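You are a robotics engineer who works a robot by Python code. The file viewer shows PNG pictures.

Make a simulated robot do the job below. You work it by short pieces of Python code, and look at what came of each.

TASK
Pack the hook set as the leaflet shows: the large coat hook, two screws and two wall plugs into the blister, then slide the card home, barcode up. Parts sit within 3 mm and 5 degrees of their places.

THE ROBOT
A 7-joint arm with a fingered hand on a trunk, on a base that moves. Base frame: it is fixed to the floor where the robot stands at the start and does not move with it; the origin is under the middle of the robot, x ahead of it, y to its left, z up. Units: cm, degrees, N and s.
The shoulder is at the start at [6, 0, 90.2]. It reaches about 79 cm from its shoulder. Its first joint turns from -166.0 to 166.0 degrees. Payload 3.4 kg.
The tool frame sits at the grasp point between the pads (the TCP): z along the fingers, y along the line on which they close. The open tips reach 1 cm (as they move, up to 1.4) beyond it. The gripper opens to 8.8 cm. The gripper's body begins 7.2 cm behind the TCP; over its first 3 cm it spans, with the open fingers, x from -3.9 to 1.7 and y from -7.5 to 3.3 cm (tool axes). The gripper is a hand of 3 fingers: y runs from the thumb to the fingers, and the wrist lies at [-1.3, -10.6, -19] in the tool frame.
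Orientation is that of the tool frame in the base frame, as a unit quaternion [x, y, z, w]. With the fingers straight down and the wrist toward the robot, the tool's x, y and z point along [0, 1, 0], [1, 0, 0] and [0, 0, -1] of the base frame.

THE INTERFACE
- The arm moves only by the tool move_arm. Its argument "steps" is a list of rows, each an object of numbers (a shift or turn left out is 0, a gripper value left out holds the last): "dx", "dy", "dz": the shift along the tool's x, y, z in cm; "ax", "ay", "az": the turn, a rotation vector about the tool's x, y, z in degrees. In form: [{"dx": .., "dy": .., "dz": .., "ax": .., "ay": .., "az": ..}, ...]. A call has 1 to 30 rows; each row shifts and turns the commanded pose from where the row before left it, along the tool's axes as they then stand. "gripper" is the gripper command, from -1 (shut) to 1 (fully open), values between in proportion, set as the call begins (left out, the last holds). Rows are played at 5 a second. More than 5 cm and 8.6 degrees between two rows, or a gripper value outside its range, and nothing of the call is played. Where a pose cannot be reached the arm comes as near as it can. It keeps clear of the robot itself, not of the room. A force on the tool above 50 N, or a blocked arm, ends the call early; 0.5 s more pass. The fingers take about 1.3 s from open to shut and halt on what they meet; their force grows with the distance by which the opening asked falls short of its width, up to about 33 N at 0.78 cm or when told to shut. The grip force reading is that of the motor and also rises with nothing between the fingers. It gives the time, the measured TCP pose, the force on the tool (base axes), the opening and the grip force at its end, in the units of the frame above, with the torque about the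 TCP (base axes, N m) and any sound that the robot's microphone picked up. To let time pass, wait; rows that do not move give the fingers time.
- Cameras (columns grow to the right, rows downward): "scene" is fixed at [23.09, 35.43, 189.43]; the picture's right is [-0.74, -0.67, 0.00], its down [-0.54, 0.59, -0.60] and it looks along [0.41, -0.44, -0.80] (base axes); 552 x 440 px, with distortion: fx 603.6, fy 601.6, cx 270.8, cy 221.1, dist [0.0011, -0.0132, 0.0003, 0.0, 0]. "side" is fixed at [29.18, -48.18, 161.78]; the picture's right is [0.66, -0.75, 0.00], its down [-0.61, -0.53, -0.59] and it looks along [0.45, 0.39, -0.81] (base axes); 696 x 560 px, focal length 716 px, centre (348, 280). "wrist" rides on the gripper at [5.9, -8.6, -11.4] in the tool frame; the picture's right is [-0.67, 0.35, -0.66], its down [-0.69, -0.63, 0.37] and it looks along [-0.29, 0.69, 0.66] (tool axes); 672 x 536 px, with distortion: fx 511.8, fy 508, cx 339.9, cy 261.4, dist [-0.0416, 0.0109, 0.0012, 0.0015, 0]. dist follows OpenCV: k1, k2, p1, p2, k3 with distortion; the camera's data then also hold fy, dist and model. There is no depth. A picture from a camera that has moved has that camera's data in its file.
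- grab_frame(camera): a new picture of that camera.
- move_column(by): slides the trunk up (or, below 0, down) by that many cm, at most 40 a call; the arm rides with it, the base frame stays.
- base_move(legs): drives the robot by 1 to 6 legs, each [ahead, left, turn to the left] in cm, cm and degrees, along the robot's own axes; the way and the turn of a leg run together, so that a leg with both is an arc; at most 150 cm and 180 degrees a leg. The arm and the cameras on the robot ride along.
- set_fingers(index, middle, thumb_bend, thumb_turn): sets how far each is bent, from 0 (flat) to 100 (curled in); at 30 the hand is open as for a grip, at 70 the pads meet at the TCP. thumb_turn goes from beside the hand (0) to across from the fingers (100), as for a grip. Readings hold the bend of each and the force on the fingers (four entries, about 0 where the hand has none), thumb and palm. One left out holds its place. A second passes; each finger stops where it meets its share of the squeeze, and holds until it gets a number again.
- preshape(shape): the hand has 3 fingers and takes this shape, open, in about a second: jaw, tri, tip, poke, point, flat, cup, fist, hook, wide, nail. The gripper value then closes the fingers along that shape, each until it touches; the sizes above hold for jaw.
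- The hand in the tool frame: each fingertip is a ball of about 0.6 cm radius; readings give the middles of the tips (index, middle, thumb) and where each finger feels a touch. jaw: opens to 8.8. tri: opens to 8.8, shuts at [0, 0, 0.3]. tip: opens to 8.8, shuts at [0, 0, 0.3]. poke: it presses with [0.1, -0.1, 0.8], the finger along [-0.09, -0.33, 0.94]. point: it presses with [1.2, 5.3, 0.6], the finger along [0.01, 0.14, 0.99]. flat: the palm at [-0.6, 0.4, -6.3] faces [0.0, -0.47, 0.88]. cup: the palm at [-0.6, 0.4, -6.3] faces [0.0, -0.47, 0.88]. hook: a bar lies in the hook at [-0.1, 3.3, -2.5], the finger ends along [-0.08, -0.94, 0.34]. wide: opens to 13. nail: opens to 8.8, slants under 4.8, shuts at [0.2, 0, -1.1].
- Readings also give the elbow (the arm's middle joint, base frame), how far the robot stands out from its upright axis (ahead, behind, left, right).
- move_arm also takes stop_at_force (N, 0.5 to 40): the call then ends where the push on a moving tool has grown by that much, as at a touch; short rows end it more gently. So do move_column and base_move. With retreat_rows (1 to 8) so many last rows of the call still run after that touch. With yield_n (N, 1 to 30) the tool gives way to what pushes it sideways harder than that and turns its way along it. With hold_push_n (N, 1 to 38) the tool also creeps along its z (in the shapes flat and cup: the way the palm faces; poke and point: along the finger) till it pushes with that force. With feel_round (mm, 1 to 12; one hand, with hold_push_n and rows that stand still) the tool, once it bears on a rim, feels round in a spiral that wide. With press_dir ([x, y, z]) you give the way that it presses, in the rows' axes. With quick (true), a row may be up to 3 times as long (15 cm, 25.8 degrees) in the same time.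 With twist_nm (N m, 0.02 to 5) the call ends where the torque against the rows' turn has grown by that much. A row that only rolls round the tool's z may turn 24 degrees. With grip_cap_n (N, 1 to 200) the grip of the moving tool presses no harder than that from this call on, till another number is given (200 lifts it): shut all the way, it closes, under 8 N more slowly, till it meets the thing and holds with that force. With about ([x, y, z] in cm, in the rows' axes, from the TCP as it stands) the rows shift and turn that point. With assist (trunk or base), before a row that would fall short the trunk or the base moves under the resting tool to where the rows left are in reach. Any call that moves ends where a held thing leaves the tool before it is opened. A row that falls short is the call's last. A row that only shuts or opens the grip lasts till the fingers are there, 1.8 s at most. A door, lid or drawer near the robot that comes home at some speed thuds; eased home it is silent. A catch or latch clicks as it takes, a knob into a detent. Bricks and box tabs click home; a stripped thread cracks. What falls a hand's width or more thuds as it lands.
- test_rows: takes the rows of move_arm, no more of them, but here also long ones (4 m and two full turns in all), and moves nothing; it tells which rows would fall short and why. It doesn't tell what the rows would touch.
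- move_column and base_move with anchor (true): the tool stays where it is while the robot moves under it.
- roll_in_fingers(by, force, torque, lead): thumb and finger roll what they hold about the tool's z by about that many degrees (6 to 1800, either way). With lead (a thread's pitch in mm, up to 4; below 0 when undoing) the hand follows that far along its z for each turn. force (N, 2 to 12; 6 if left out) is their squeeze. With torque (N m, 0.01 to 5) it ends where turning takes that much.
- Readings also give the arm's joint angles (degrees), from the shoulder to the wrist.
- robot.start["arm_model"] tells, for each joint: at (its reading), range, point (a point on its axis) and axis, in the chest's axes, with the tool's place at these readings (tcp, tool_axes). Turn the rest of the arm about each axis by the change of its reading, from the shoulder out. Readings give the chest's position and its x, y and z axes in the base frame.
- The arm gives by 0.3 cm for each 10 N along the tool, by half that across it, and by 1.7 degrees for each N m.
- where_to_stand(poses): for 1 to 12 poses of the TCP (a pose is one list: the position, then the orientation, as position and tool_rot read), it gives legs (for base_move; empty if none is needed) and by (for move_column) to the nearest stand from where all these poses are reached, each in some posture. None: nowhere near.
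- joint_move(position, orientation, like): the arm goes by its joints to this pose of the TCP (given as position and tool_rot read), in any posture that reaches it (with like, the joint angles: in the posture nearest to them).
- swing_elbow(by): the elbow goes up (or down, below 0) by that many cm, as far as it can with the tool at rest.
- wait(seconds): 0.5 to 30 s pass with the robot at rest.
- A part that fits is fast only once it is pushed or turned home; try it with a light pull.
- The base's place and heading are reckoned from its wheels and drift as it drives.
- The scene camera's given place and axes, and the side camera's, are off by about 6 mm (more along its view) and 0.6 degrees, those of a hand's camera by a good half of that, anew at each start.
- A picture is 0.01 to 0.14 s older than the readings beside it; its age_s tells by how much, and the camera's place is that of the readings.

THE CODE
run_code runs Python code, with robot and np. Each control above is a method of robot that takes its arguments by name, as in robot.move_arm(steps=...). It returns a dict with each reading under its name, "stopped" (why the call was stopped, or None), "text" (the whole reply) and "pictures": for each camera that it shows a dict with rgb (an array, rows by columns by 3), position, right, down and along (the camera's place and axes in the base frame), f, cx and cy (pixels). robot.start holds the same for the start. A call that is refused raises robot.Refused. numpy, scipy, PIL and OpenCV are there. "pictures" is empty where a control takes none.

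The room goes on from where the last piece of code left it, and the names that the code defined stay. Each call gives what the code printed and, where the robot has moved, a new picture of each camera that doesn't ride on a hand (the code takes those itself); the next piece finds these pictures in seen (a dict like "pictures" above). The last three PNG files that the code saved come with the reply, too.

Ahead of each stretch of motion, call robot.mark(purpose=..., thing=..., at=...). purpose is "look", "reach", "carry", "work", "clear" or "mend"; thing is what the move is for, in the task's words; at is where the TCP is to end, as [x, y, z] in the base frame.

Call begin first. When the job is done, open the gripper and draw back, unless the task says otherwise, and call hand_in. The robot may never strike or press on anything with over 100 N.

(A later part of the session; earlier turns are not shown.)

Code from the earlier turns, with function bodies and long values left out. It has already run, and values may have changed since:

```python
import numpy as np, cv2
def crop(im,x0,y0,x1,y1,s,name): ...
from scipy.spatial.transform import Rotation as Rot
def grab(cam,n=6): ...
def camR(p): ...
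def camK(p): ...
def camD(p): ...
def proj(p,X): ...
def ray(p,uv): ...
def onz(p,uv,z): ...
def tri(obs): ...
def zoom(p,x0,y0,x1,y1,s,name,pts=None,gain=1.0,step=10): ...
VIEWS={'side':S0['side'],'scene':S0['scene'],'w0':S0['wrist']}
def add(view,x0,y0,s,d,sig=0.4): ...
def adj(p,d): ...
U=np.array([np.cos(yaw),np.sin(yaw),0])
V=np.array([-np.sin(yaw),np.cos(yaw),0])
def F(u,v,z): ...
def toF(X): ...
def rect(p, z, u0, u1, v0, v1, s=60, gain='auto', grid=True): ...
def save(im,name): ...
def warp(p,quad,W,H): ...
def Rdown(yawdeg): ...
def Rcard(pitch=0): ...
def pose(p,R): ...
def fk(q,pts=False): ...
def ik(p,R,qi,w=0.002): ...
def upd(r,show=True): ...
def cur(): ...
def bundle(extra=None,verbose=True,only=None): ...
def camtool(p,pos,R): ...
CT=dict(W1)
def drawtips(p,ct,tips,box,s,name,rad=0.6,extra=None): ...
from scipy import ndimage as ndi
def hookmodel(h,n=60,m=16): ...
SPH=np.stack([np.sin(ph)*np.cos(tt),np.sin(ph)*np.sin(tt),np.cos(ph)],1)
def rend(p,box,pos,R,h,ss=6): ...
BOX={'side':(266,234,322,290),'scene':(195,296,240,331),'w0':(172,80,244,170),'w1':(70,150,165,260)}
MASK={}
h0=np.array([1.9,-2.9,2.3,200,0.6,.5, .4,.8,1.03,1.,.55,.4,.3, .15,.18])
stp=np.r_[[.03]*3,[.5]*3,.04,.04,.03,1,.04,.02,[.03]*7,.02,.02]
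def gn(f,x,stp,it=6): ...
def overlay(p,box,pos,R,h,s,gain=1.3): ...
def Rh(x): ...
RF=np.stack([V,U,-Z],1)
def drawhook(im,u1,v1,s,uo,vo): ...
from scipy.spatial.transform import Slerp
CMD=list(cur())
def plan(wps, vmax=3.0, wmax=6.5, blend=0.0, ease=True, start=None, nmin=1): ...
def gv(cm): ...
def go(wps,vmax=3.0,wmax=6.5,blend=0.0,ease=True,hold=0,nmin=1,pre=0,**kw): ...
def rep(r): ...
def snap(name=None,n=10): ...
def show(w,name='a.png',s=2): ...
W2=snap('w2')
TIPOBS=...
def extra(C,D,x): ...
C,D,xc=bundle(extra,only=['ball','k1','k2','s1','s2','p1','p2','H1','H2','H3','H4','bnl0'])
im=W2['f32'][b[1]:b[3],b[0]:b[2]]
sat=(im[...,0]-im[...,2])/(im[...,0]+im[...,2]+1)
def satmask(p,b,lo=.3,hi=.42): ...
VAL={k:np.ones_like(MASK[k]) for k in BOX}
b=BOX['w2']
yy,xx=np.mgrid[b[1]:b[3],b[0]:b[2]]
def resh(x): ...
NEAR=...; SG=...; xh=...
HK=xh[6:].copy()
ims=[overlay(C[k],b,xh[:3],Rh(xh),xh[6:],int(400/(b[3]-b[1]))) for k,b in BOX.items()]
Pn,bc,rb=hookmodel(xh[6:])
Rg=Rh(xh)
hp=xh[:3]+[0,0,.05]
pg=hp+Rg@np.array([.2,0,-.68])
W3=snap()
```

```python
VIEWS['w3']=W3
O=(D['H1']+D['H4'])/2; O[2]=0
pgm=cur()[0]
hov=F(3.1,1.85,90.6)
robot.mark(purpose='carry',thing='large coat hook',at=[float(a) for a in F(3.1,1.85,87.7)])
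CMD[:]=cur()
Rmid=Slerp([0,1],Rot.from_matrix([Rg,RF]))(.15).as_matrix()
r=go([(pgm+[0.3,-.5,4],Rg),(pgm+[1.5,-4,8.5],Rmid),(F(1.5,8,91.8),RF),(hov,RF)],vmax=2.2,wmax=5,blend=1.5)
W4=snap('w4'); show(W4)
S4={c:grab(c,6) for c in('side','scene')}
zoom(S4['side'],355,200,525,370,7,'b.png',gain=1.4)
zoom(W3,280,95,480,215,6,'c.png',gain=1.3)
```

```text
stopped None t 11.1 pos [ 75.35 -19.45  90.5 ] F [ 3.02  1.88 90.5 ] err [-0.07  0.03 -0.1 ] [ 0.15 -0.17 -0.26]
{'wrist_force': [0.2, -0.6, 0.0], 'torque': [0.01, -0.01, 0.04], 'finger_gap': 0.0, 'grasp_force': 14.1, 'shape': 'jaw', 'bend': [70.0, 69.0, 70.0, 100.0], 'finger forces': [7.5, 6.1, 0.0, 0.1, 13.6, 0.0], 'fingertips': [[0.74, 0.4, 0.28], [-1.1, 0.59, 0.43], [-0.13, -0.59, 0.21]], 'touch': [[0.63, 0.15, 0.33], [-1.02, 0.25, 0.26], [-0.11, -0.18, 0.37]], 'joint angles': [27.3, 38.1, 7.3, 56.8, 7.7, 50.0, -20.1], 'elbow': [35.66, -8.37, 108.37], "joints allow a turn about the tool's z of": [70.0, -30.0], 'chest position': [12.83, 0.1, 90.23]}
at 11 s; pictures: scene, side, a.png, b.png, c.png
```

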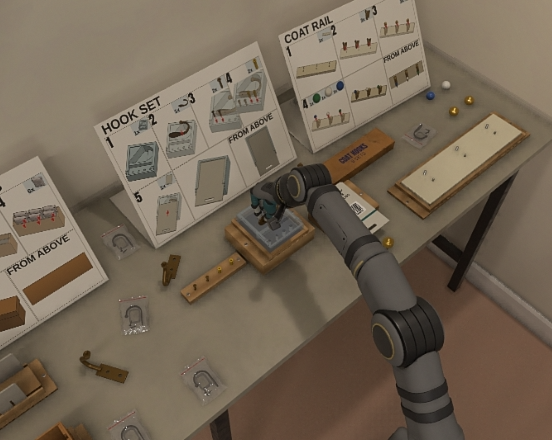

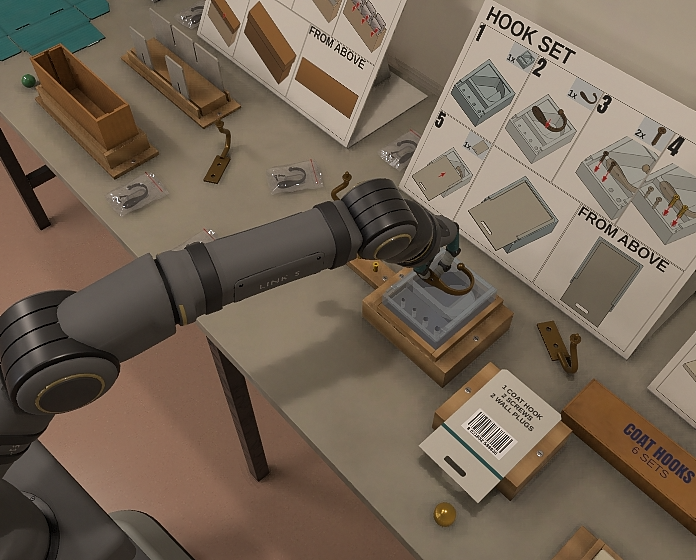

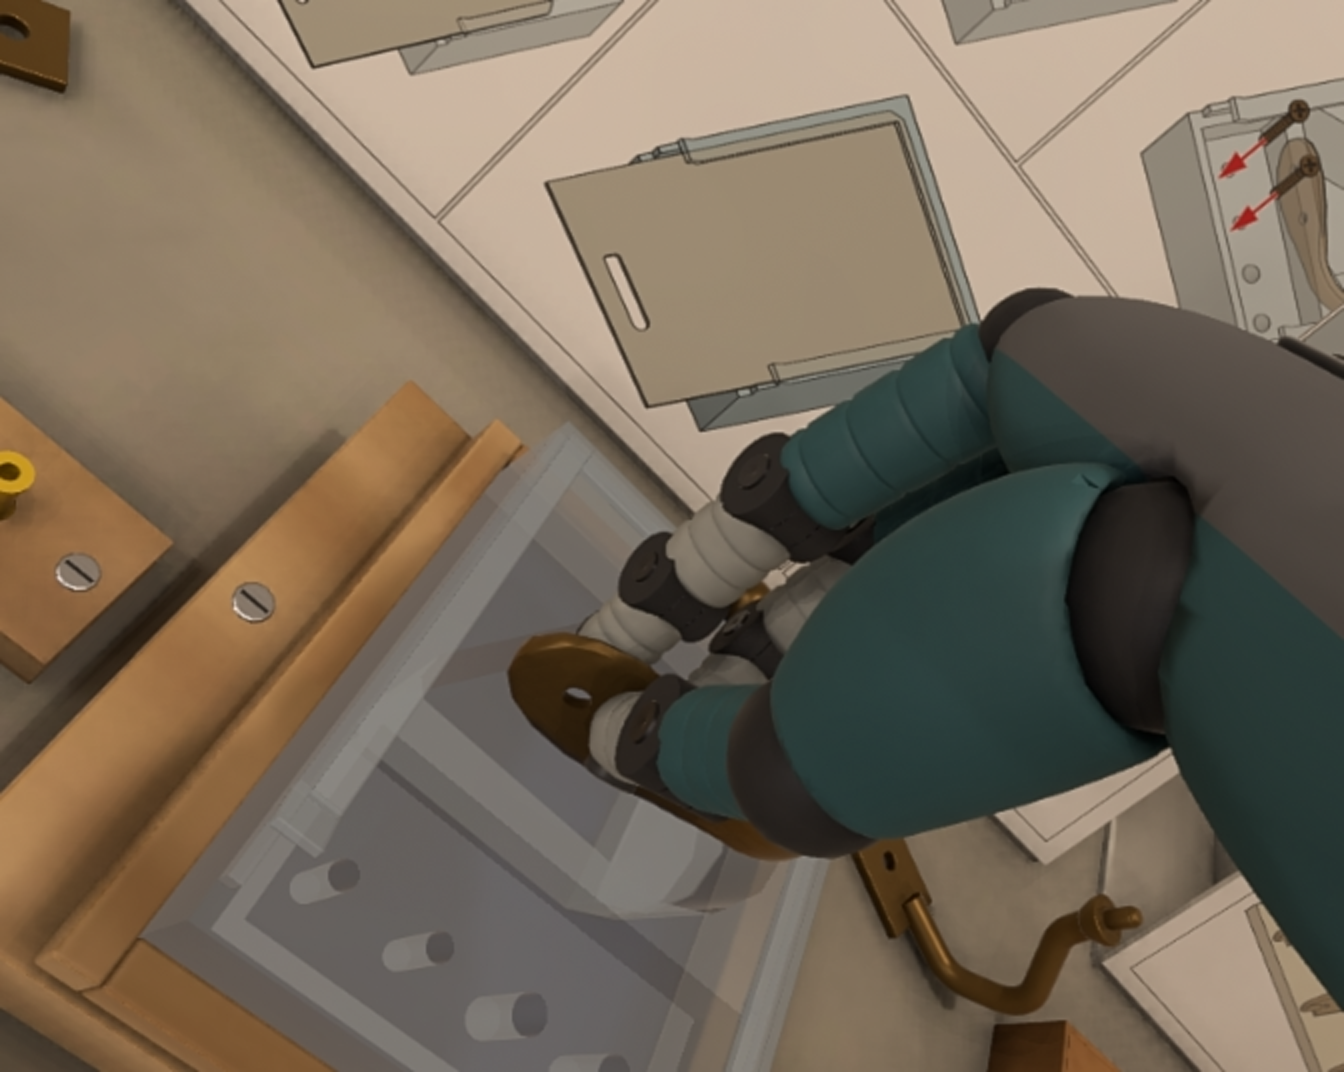

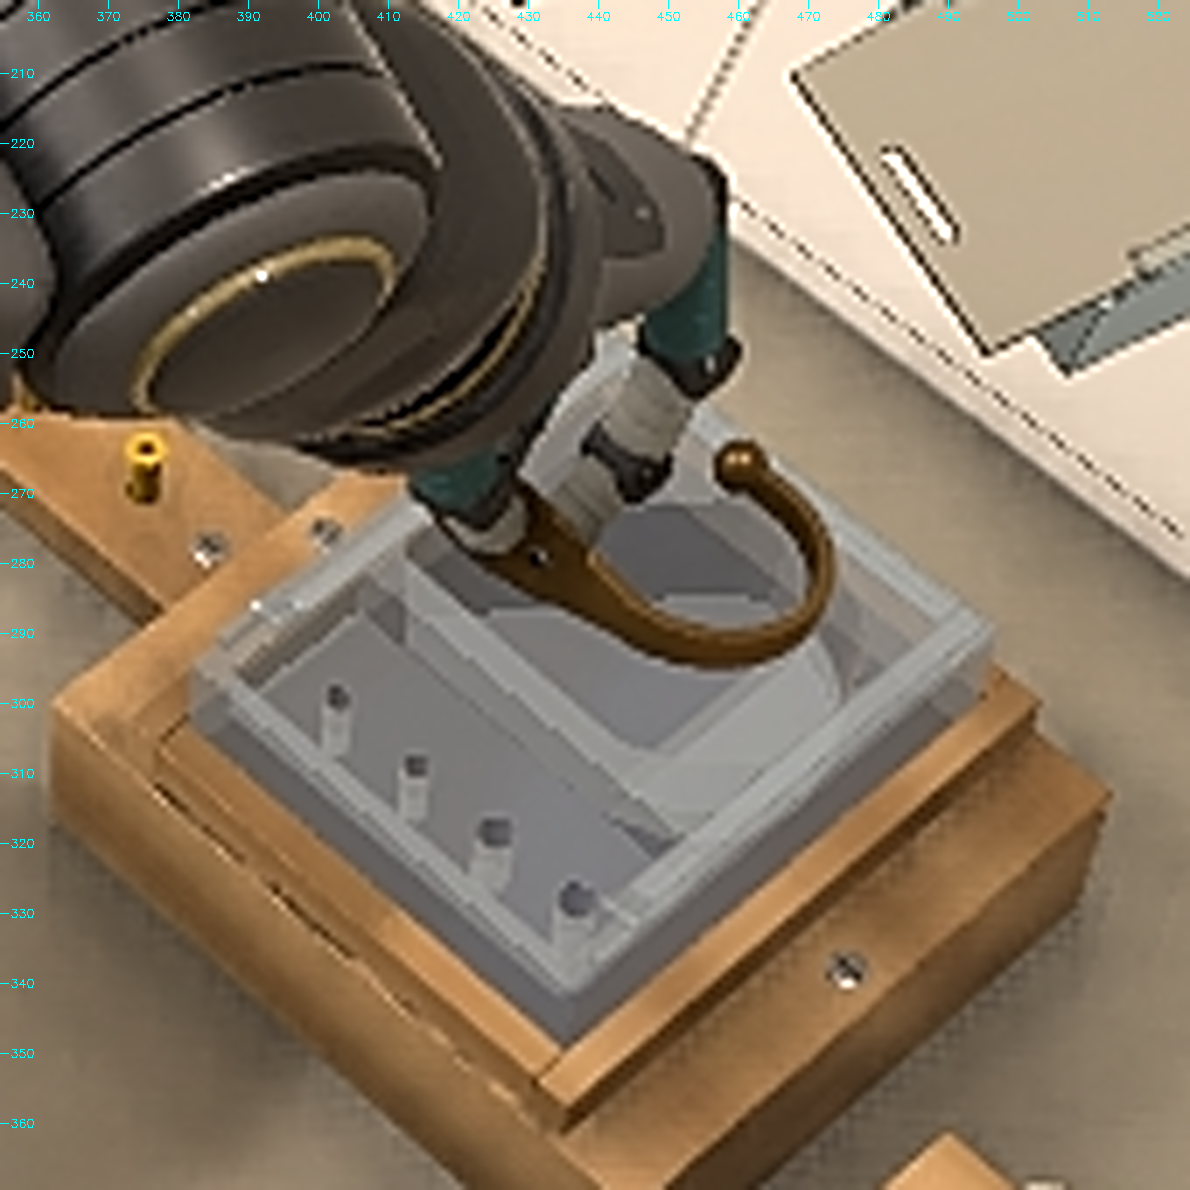

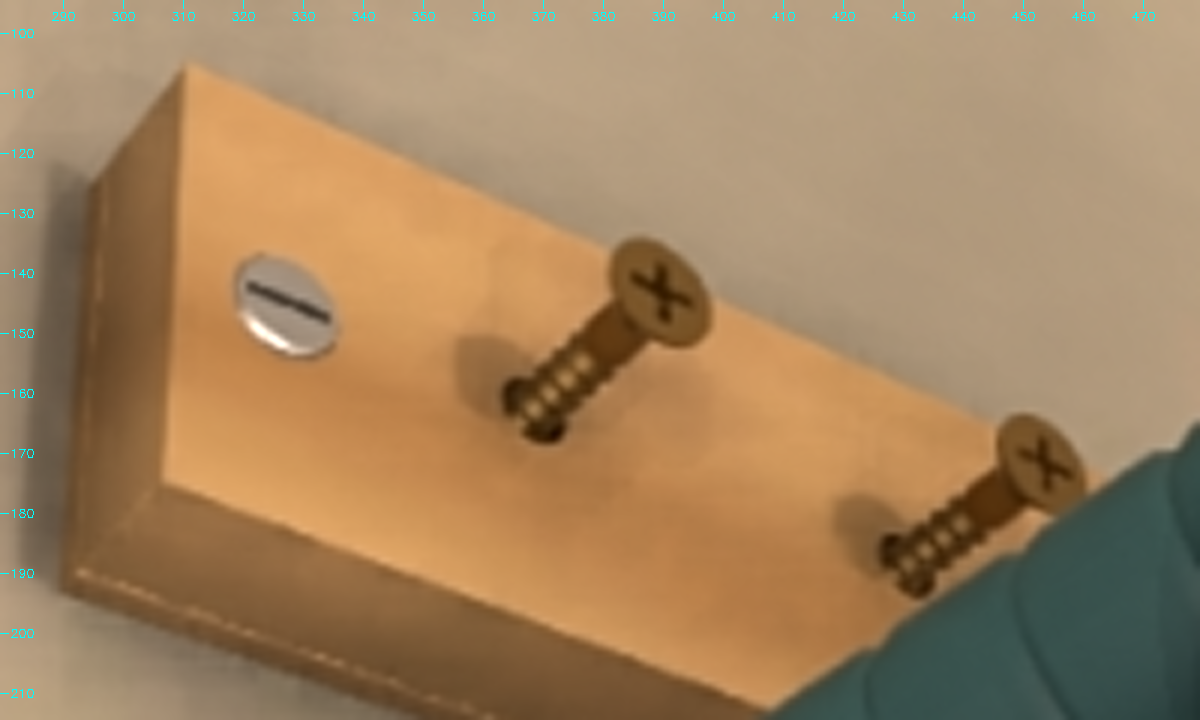

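```python
def zoomc(p,x0,y0,x1,y1,s,name,lo,hi,pts=None):
    q=dict(p); q['f32']=(p['f32']-lo)/(hi-lo)*255; zoom(q,x0,y0,x1,y1,s,name,pts=pts)
zoomc(W4,90,320,430,536,4,'a.png',50,150)
zoomc(W4,0,180,320,400,4,'b.png',30,200)
zoom(S4['scene'],230,180,310,255,12,'c.png',gain=1.8)
```

```text
at 11 s; pictures: a.png, b.png, c.png
```

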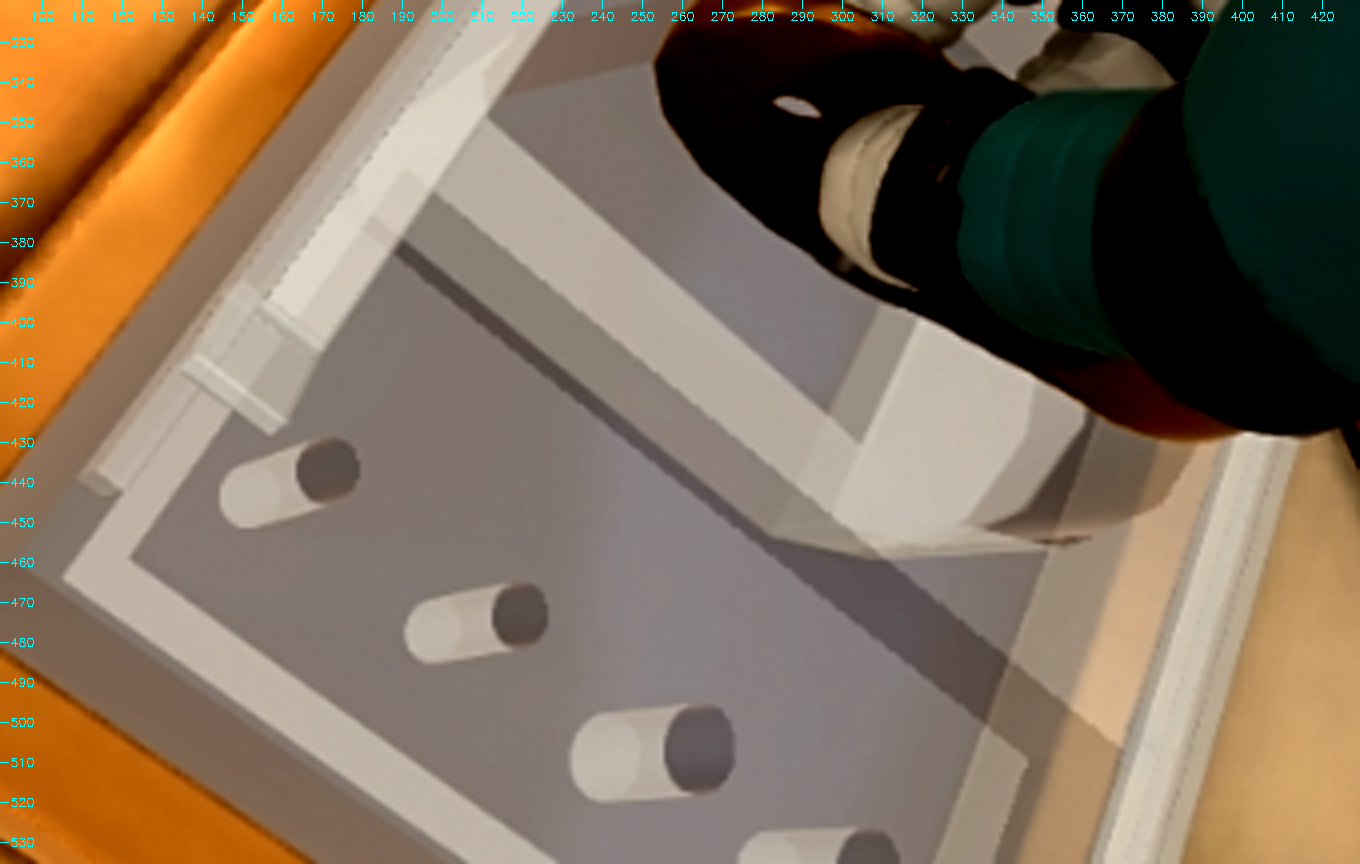

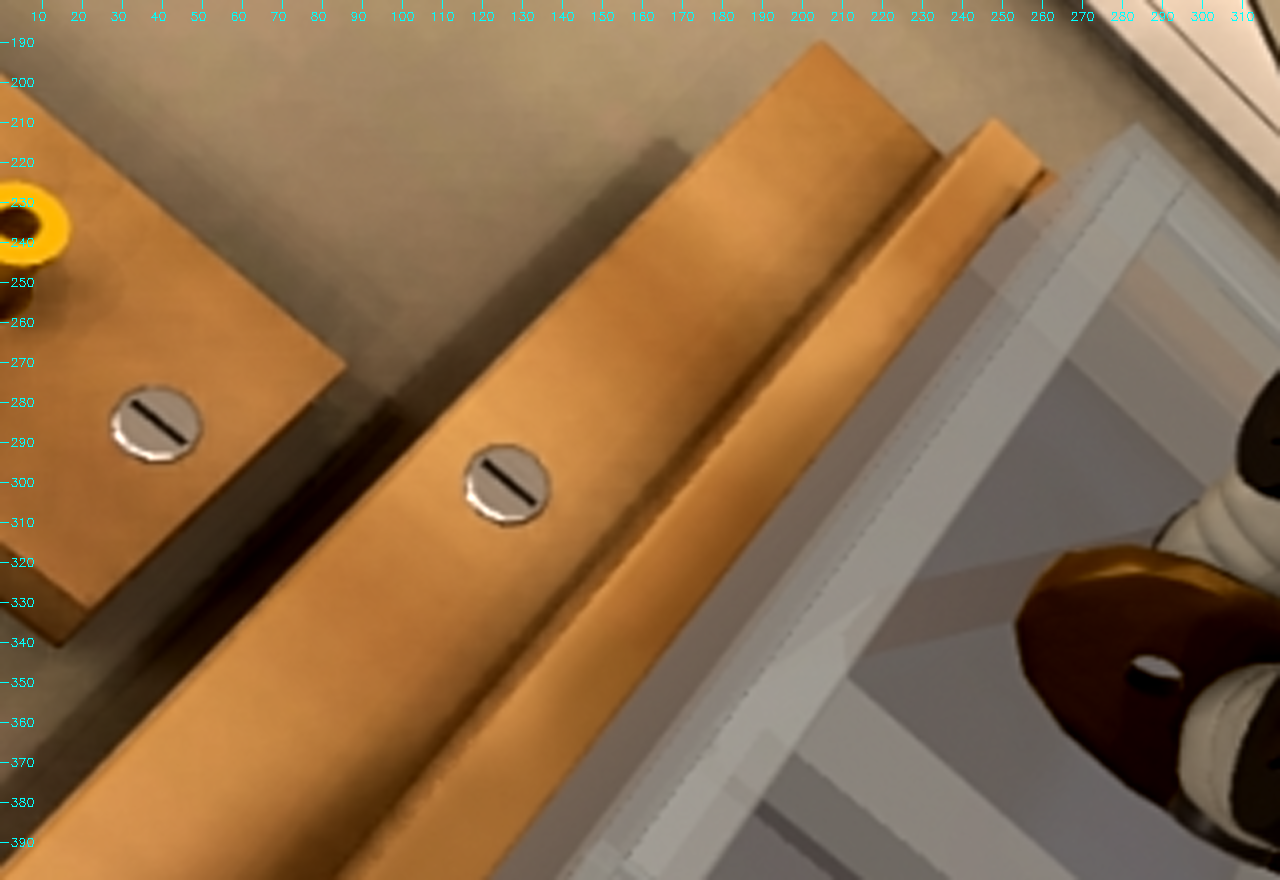

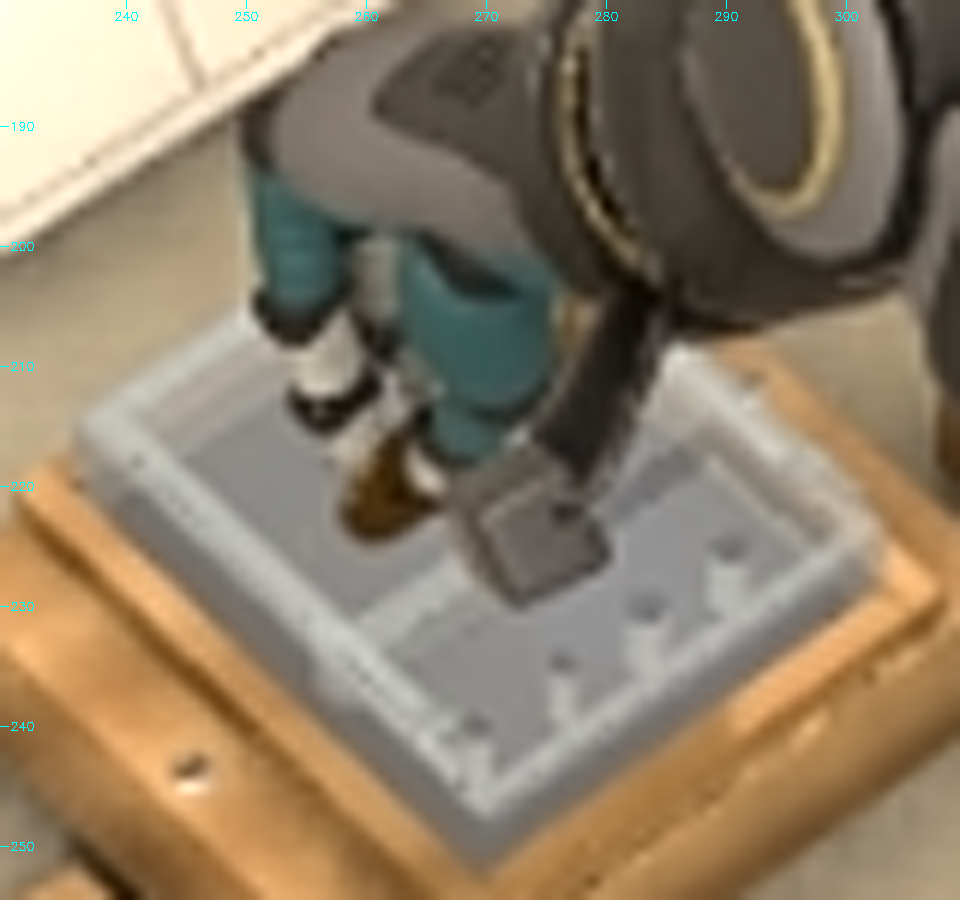

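```python
add('w3',280,95,6,dict(hA=(288,303),s1=(660,292),s2=(1041,463),hnl=(162,481),hfl=(188,63)))
add('w4',90,320,4,dict(H1=(328,470),H2=(520,615),H3=(700,749)))
add('w4',0,180,4,dict(hB=(158,423),bL=(508,483),bfl=(822,39),hfr=(348,365),hnr=(90,609),p2=(17,224),Bfl=(1137,122)))
C,D,xc=bundle(extra,only=['s1','s2','p1','p2','H1','H2','H3','H4','bnl0','bL','hB','Bfl','bfl'])
CTc=adj(CT,xc[12:18])
O=(D['H1']+D['H4'])/2; O[2]=0
for a,b in [('bnl','bnr'),('H1','H4'),('H1','H3'),('hA','hB')]:
    d=D[a]-D[b]; print(a,b,np.degrees(np.arctan2(-d[0],d[1])),np.linalg.norm(d))
for k in S4:
    for a in('position','right','down','along'): S4[k][a]=C[k][a]
HB={'side':(S4['side'],(420,255,480,300)),'scene':(S4['scene'],(255,210,270,228)),'w4':(C['w4'],(250,285,420,435))}
HM={k:satmask(p,b,*( (.3,.42) if k=='w4' else (.25,.5))) for k,(p,b) in HB.items()}
HV={k:np.ones_like(m) for k,m in HM.items()}
def poly(k,pts,val=0):
    b=HB[k][1]; cv2.fillPoly(HV[k],[np.int32(np.array(pts)-[b[0],b[1]])],val)
poly('side',[(420,255),(452,255),(452,272),(441,279),(436,272),(430,268),(429,278),(420,281)])
poly('w4',[(290,345),(322,335),(300,314),(285,312),(285,285),(420,285),(420,428),(398,425),(365,407),(330,400),(300,391),(290,380)])
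poly('scene',[(255,210),(270,210),(270,221),(263,220),(262,215),(255,218)])
def res_in(x):
    return np.concatenate([cv2.GaussianBlur(((rend(p,b,x[:3],Rh(x),HK)-HM[k])*HV[k]*(.5 if k=='w4' else 1)).astype(np.float32),(0,0),SG).ravel() for k,(p,b) in HB.items()])
xi=np.r_[cur()[0]+RF@np.array([-.3,0,.7]),84.1,0,0]
for SG in(2,.7): xi,c=gn(res_in,xi,stp[:6],5); print(xi.round(2),c)
print('in fixture',toF(xi[:3]).round(2),'tcp',toF(cur()[0]).round(2),'rot (x=plate,y=far,z=down)',np.degrees(Rot.from_matrix(RF.T@Rh(xi)).as_rotvec()).round(1))
ims=[overlay(p,b,xi[:3],Rh(xi),HK,int(600/(b[3]-b[1])),1.6) for k,(p,b) in HB.items()]
save(np.hstack([np.pad(i,((0,600-i.shape[0]),(0,0),(0,0))) for i in ims]),'a.png')
def rectc(p,z,*a,lo=50,hi=160,**k):
    q=dict(p); q['f32']=(p['f32']-lo)/(hi-lo)*255; return rect(q,z,*a,gain=1,**k)
save(np.hstack([rectc(C[k],87.15,-3,10,-5.5,5.5,s=55) for k in['side','scene','w4']]),'b.png')
```

```text
[[-0.34  0.08  0.25  0.12  0.54  0.07]
 [-0.06  0.01 -0.7  -0.07  0.02  0.69]
 [-0.06  0.21  0.33  0.12 -0.03 -0.32]
 [ 0.1   0.05 -0.09 -0.08 -0.1  -0.08]
 [ 0.01  0.01  0.07  0.01 -0.    0.02]
 [ 0.02 -0.03 -0.03 -0.02 -0.02 -0.07]
 [-0.04  0.06  0.02  0.04  0.03  0.04]
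 [ 0.02 -0.01 -0.03  0.02  0.   -0.02]] 31.239996435359163
Bfl [ 81.61 -17.23  87.58] [('side', [-0.1, -0.1]), ('scene', [-0.1, -0.6]), ('w4', [-0.1, 0.1])]
H1 [ 72.47 -18.03  86.03] [('side', [0.1, -0.1]), ('scene', [0.1, 0.4]), ('w1', [0.1, 0.1]), ('w4', [-0.0, -0.0])]
H2 [ 72.27 -20.01  86.02] [('side', [0.0, -0.3]), ('scene', [-0.0, 0.5]), ('w1', [-0.2, 0.1]), ('w4', [0.1, 0.0])]
H3 [ 72.07 -21.99  85.98] [('side', [-0.0, 0.0]), ('scene', [-0.0, 0.1]), ('w4', [0.0, -0.0])]
H4 [ 71.85 -23.97  86.07] [('side', [0.1, -0.1]), ('scene', [0.1, 0.1])]
bL [ 76.3  -14.75  84.26] [('side', [0.3, 0.3]), ('scene', [0.1, 0.2]), ('w0', [0.2, -0.2]), ('w1', [-0.0, -0.2]), ('w4', [-0.1, 0.1])]
bfl [ 82.82 -14.68  84.19] [('w0', [-0.1, -0.3]), ('side', [-0.3, 0.0]), ('scene', [-0.1, -0.3]), ('w1', [-0.3, 0.1]), ('w4', [0.2, 0.1])]
bnl0 [ 69.91 -13.34  80.4 ] [('scene', [0.1, 0.1]), ('w0', [-0.1, 0.0]), ('w1', [0.1, -0.1])]
hB [ 76.15 -12.14  81.59] [('side', [0.5, -0.2]), ('scene', [-0.1, -0.2]), ('w0', [0.0, -0.1]), ('w1', [-0.1, 0.0]), ('w4', [-0.1, 0.1])]
p1 [76.63 -7.1  83.07] [('side', [0.1, 0.1]), ('scene', [0.1, 0.2]), ('w0', [-0.0, -0.1]), ('w1', [0.1, 0.0])]
p2 [ 76.31 -10.26  83.04] [('side', [0.1, 0.1]), ('scene', [0.2, 0.1]), ('w0', [0.2, 0.1]), ('w1', [-0.1, 0.1]), ('w4', [-0.0, -0.1])]
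s1 [77.34 -0.77 82.99] [('side', [-0.1, 0.2]), ('scene', [0.2, 0.1]), ('w0', [0.1, 0.1]), ('w1', [-0.1, -0.1]), ('w2', [-0.0, -0.2]), ('w3', [0.0, 0.0])]
s2 [77.01 -3.91 83.  ] [('side', [0.2, 0.3]), ('scene', [-0.1, 0.1]), ('w0', [0.1, -0.3]), ('w1', [0.1, -0.0]), ('w2', [-0.1, 0.3]), ('w3', [0.1, -0.2])]
bnl bnr -5.907520143809676 14.781767905030215
H1 H4 -6.0096043422626835 5.97211558744001
H1 H3 -5.843448622465677 3.9862271617236007
hA hB -5.823579966427293 13.334000376239098
[ 75.09 -19.45  89.93  89.02  -4.74   8.05] 21.035057
[ 75.09 -19.46  89.93  88.77  -4.19   8.38] 47.379986
in fixture [ 2.76  1.83 89.93] tcp [ 3.01  1.87 90.5 ] rot (x=plate,y=far,z=down) [ 8.5  3.8 -5. ]
at 11 s; pictures: a.png, b.png
```

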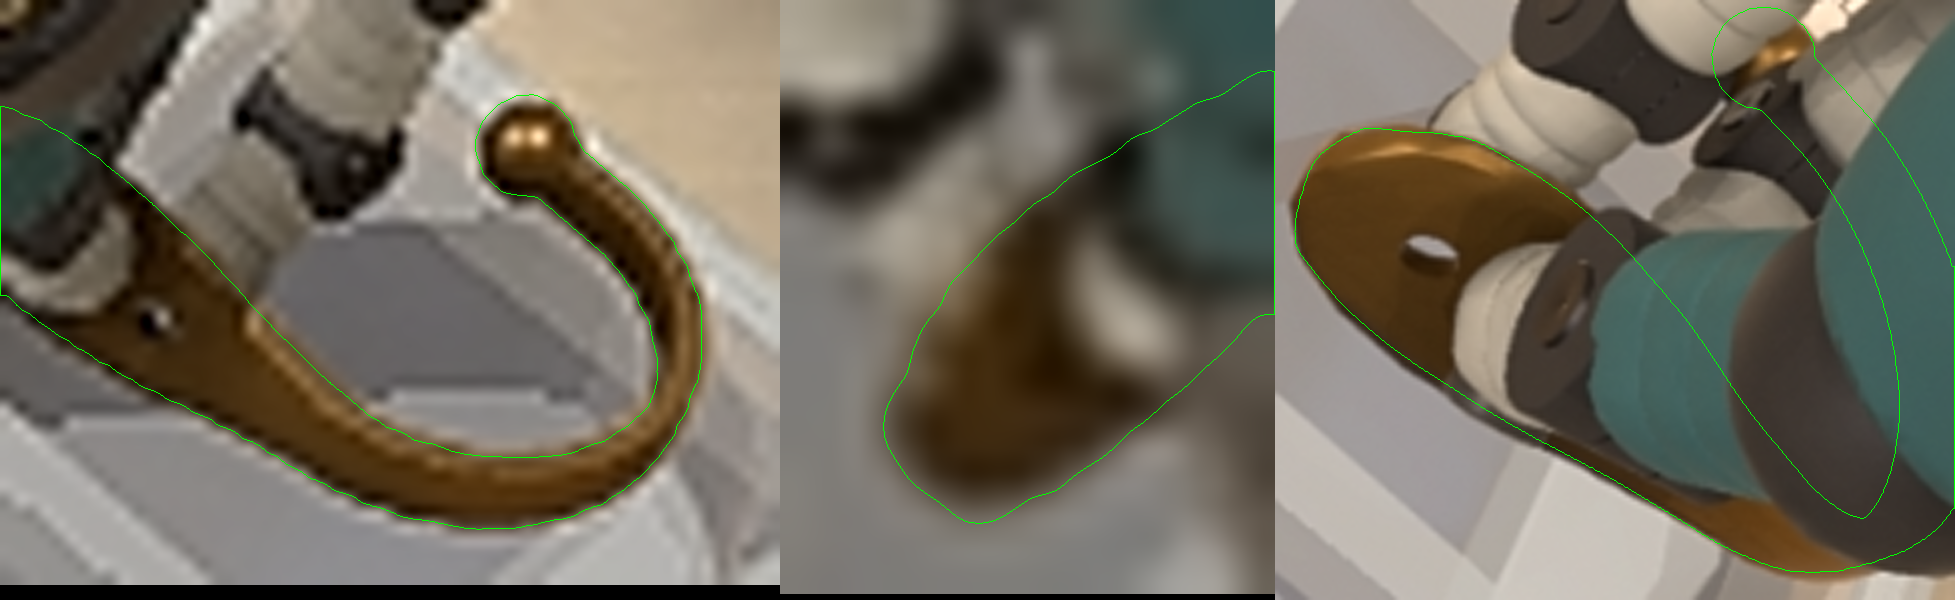

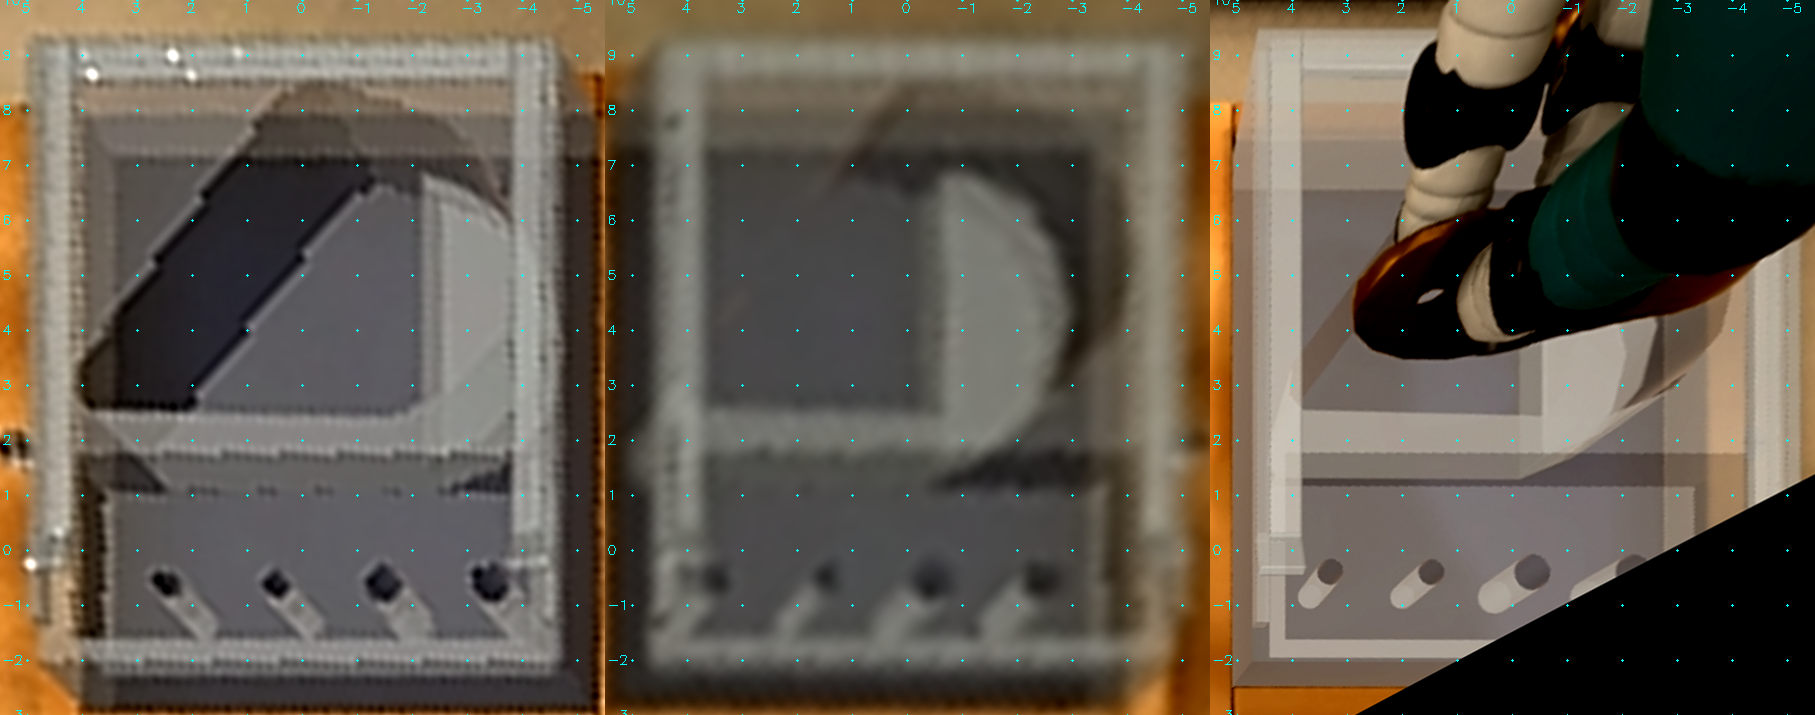

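```python
pc,Rc=cur()
hin_p=Rc.T@(xi[:3]-pc); hin_R=Rc.T@Rh(xi)
# yaw so that plate runs along the near wall
ax=Rh(xi)[:,0]; want=V+0.012*U
dy=np.arctan2(want[1],want[0])-np.arctan2(ax[1],ax[0]); print(np.degrees(dy))
Rp=Rot.from_rotvec([0,0,dy]).as_matrix()@Rc
pp=F(3.10,1.63,87.6)-Rp@hin_p; print(toF(pp))
CMD[:]=cur()
robot.mark(purpose='carry',thing='large coat hook',at=[float(a) for a in pp])
r=go([(pp+[0,0,1.5],Rp),(pp,Rp)],vmax=.5,wmax=3,blend=.7,stop_at_force=3,hold=2)
W5=snap('w5'); show(W5)
S5={c:grab(c,6) for c in('side','scene')}
for k in S5:
    for a in('position','right','down','along'): S5[k][a]=C[k][a]
zoom(S5['side'],375,230,505,345,9,'b.png',gain=1.5)
```

```text
-5.35782845346758
[ 3.35738714  1.64044924 88.17399852]
stopped None t 13.0 pos [ 75.67 -19.72  88.18] F [ 3.36  1.63 88.18] err [-0.   -0.01  0.01] [0.1  0.08 0.4 ]
{'wrist_force': [-0.2, -0.1, 0.1], 'mean force': [0.14, 0.36, -0.32], 'torque': [0.03, 0.0, 0.0], 'finger_gap': 0.0, 'grasp_force': 13.8, 'shape': 'jaw', 'bend': [70.0, 70.0, 70.0, 100.0], 'finger forces': [8.2, 4.4, 0.0, 0.0, 12.4, 0.0], 'fingertips': [[0.59, 0.54, 0.39], [-0.94, 0.45, 0.25], [0.11, -0.63, 0.22]], 'touch': [[0.6, 0.14, 0.23], [-0.86, 0.23, 0.23], [0.14, -0.17, 0.28]], 'joint angles': [25.0, 38.1, 4.5, 60.8, 5.9, 44.9, -13.9], 'elbow': [35.89, -7.73, 108.65], "joints allow a turn about the tool's z of": [70.0, -40.0], 'chest position': [12.84, 0.1, 90.23]}
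at 13 s; pictures: scene, side, a.png, b.png
```

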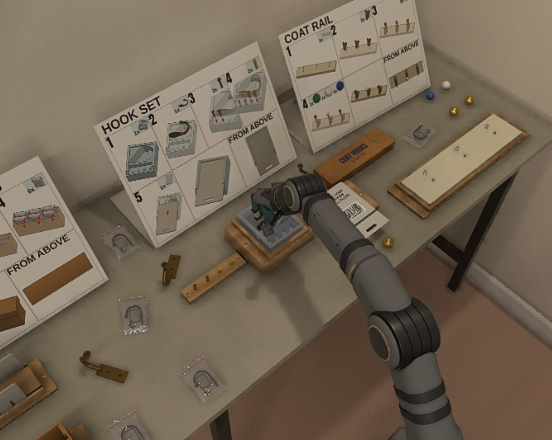

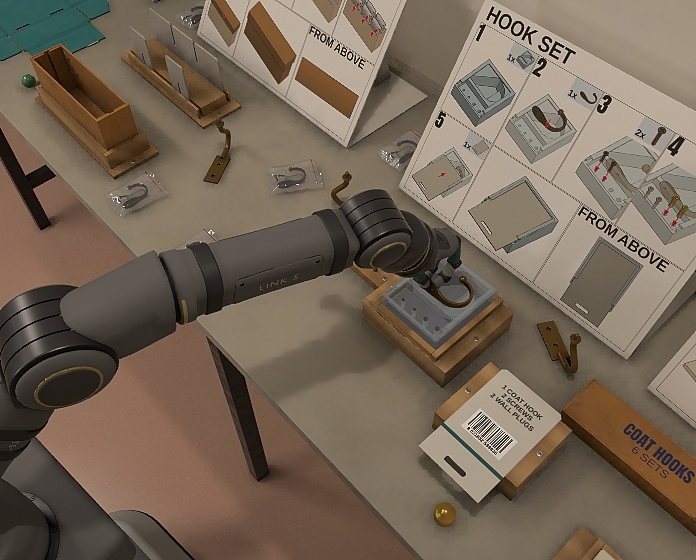

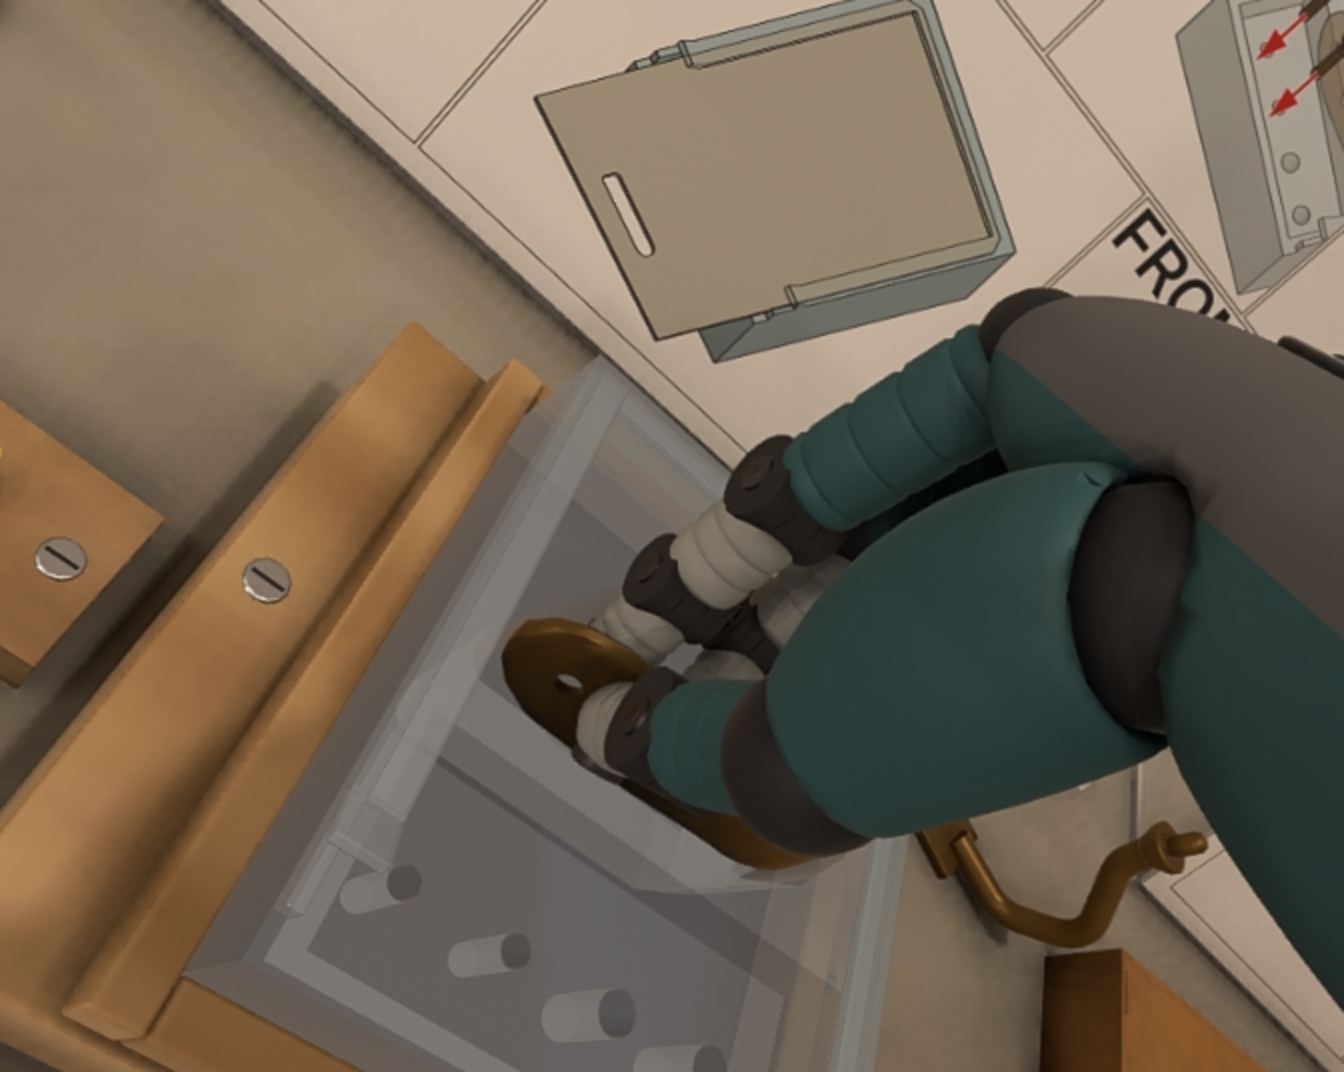

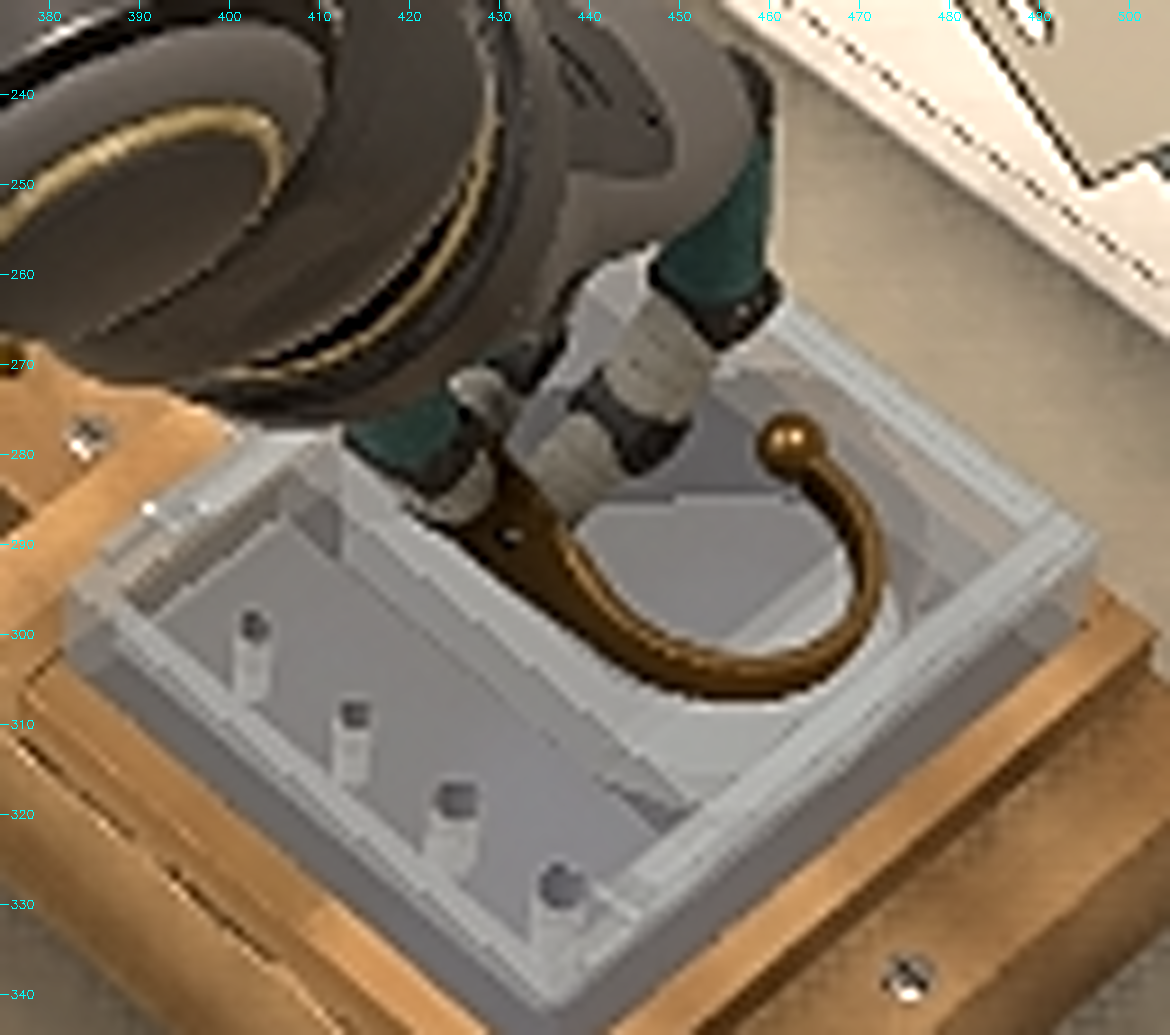

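```python
zoomc(W5,0,150,400,536,3,'a.png',30,170)
add('w5',0,0,2,dict(hB=(62,558),bL=(267,580),bfl=(413,321),hfr=(164,519),H1=(404,882),H2=(516,951),H3=(618,1013)),sig=.5)
C,D,xc=bundle(extra,only=['H1','H2','H3','H4','bL','hB','bfl'])
CTc=adj(CT,xc[12:18]); O=(D['H1']+D['H4'])/2; O[2]=0
for k in S5:
    for a in('position','right','down','along'): S5[k][a]=C[k][a]
HB={'side':(S5['side'],(420,268,480,312)),'w5':(C['w5'],(246,300,420,440))}
HM={k:satmask(p,b,*( (.3,.42) if k=='w5' else (.25,.5))) for k,(p,b) in HB.items()}
HV={k:np.ones_like(m) for k,m in HM.items()}
poly('side',[(420,268),(452,268),(452,282),(440,289),(435,283),(430,278),(429,288),(420,290)])
poly('w5',[(286,342),(320,332),(298,310),(290,300),(420,300),(420,428),(398,425),(365,407),(330,400),(296,389),(284,378)])
xi=np.r_[cur()[0]+cur()[1]@hin_p,84,-4,8]
for SG in(2,.7): xi,c=gn(res_in,xi,stp[:6],5); print(xi.round(2),c)
print('in fixture',toF(xi[:3]).round(2),'tcp',toF(cur()[0]).round(2),'rot',np.degrees(Rot.from_matrix(RF.T@Rh(xi)).as_rotvec()).round(1))
Pn,bc,rb=hookmodel(HK); print('ball',toF(Rh(xi)@bc+xi[:3]).round(2)); q=np.array([toF(a) for a in Pn.reshape(-1,3)@Rh(xi).T+xi[:3]]); print(q.min(0),q.max(0))
ims=[overlay(p,b,xi[:3],Rh(xi),HK,int(600/(b[3]-b[1])),1.6) for k,(p,b) in HB.items()]
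save(np.hstack([np.pad(i,((0,600-i.shape[0]),(0,0),(0,0))) for i in ims]),'b.png')
ims=[]
for k in['side','scene','w5']:
    im=rectc(C[k],87.2,-3,10,-5.5,5.5,s=55)
    for u,v,_ in np.vstack([q[::3],[toF(Rh(xi)@bc+xi[:3]+rb*s) for s in SPH]]): im[int((10-u)*55),int((5.5-v)*55)]=[255,0,0]
    ims.append(im)
save(np.hstack(ims),'c.png')
```

```text
[[-0.35  0.09  0.1   0.14  0.5   0.02]
 [-0.06 -0.01 -0.87 -0.08 -0.01  0.65]
 [-0.06  0.18  0.32  0.19 -0.05 -0.35]
 [ 0.11  0.08 -0.13 -0.08 -0.09 -0.07]
 [ 0.02  0.03  0.05  0.02 -0.01  0.03]
 [ 0.03 -0.03 -0.02 -0.02 -0.03 -0.06]
 [-0.03  0.07  0.03  0.05  0.02  0.04]
 [ 0.06  0.03 -0.    0.04 -0.01  0.01]
 [-0.07 -0.09 -0.04 -0.04  0.02 -0.06]] 34.647023821809206
H1 [ 72.47 -18.1   86.  ] [('side', [0.1, -0.1]), ('scene', [0.1, 0.4]), ('w1', [0.1, 0.1]), ('w4', [-0.1, 0.0]), ('w5', [0.1, -0.1])]
H2 [ 72.26 -20.08  85.99] [('side', [0.0, -0.3]), ('scene', [-0.0, 0.5]), ('w1', [-0.2, 0.1]), ('w4', [0.1, 0.0]), ('w5', [-0.0, 0.0])]
H3 [ 72.06 -22.07  85.97] [('side', [-0.0, -0.0]), ('scene', [-0.0, 0.1]), ('w4', [0.2, -0.0]), ('w5', [-0.2, 0.1])]
H4 [ 71.84 -24.05  86.04] [('side', [0.1, -0.1]), ('scene', [0.1, 0.1])]
bL [ 76.3  -14.82  84.23] [('side', [0.3, 0.3]), ('scene', [0.1, 0.2]), ('w0', [0.2, -0.2]), ('w1', [0.0, -0.1]), ('w4', [-0.0, 0.1]), ('w5', [-0.1, -0.1])]
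bfl [ 82.83 -14.75  84.15] [('w0', [-0.2, -0.3]), ('side', [-0.3, 0.1]), ('scene', [-0.1, -0.3]), ('w1', [-0.3, 0.1]), ('w4', [0.1, 0.1]), ('w5', [0.2, -0.1])]
hB [ 76.17 -12.21  81.54] [('side', [0.5, -0.2]), ('scene', [-0.1, -0.2]), ('w0', [0.0, -0.1]), ('w1', [-0.1, -0.0]), ('w4', [0.1, -0.0]), ('w5', [-0.3, 0.2])]
[ 75.41 -19.56  87.63  78.66  -2.59   6.12] 59.637463
[ 75.42 -19.57  87.62  78.51  -2.23   6.33] 133.05585
in fixture [ 3.09  1.83 87.62] tcp [ 3.36  1.71 88.18] rot [6.2 2.5 5.5]
ball [ 7.34 -0.53 87.05]
[ 2.61180784 -3.49664253 86.47419532] [ 7.51262552  3.71913468 88.79376597]
at 13 s; pictures: a.png, b.png, c.png
```

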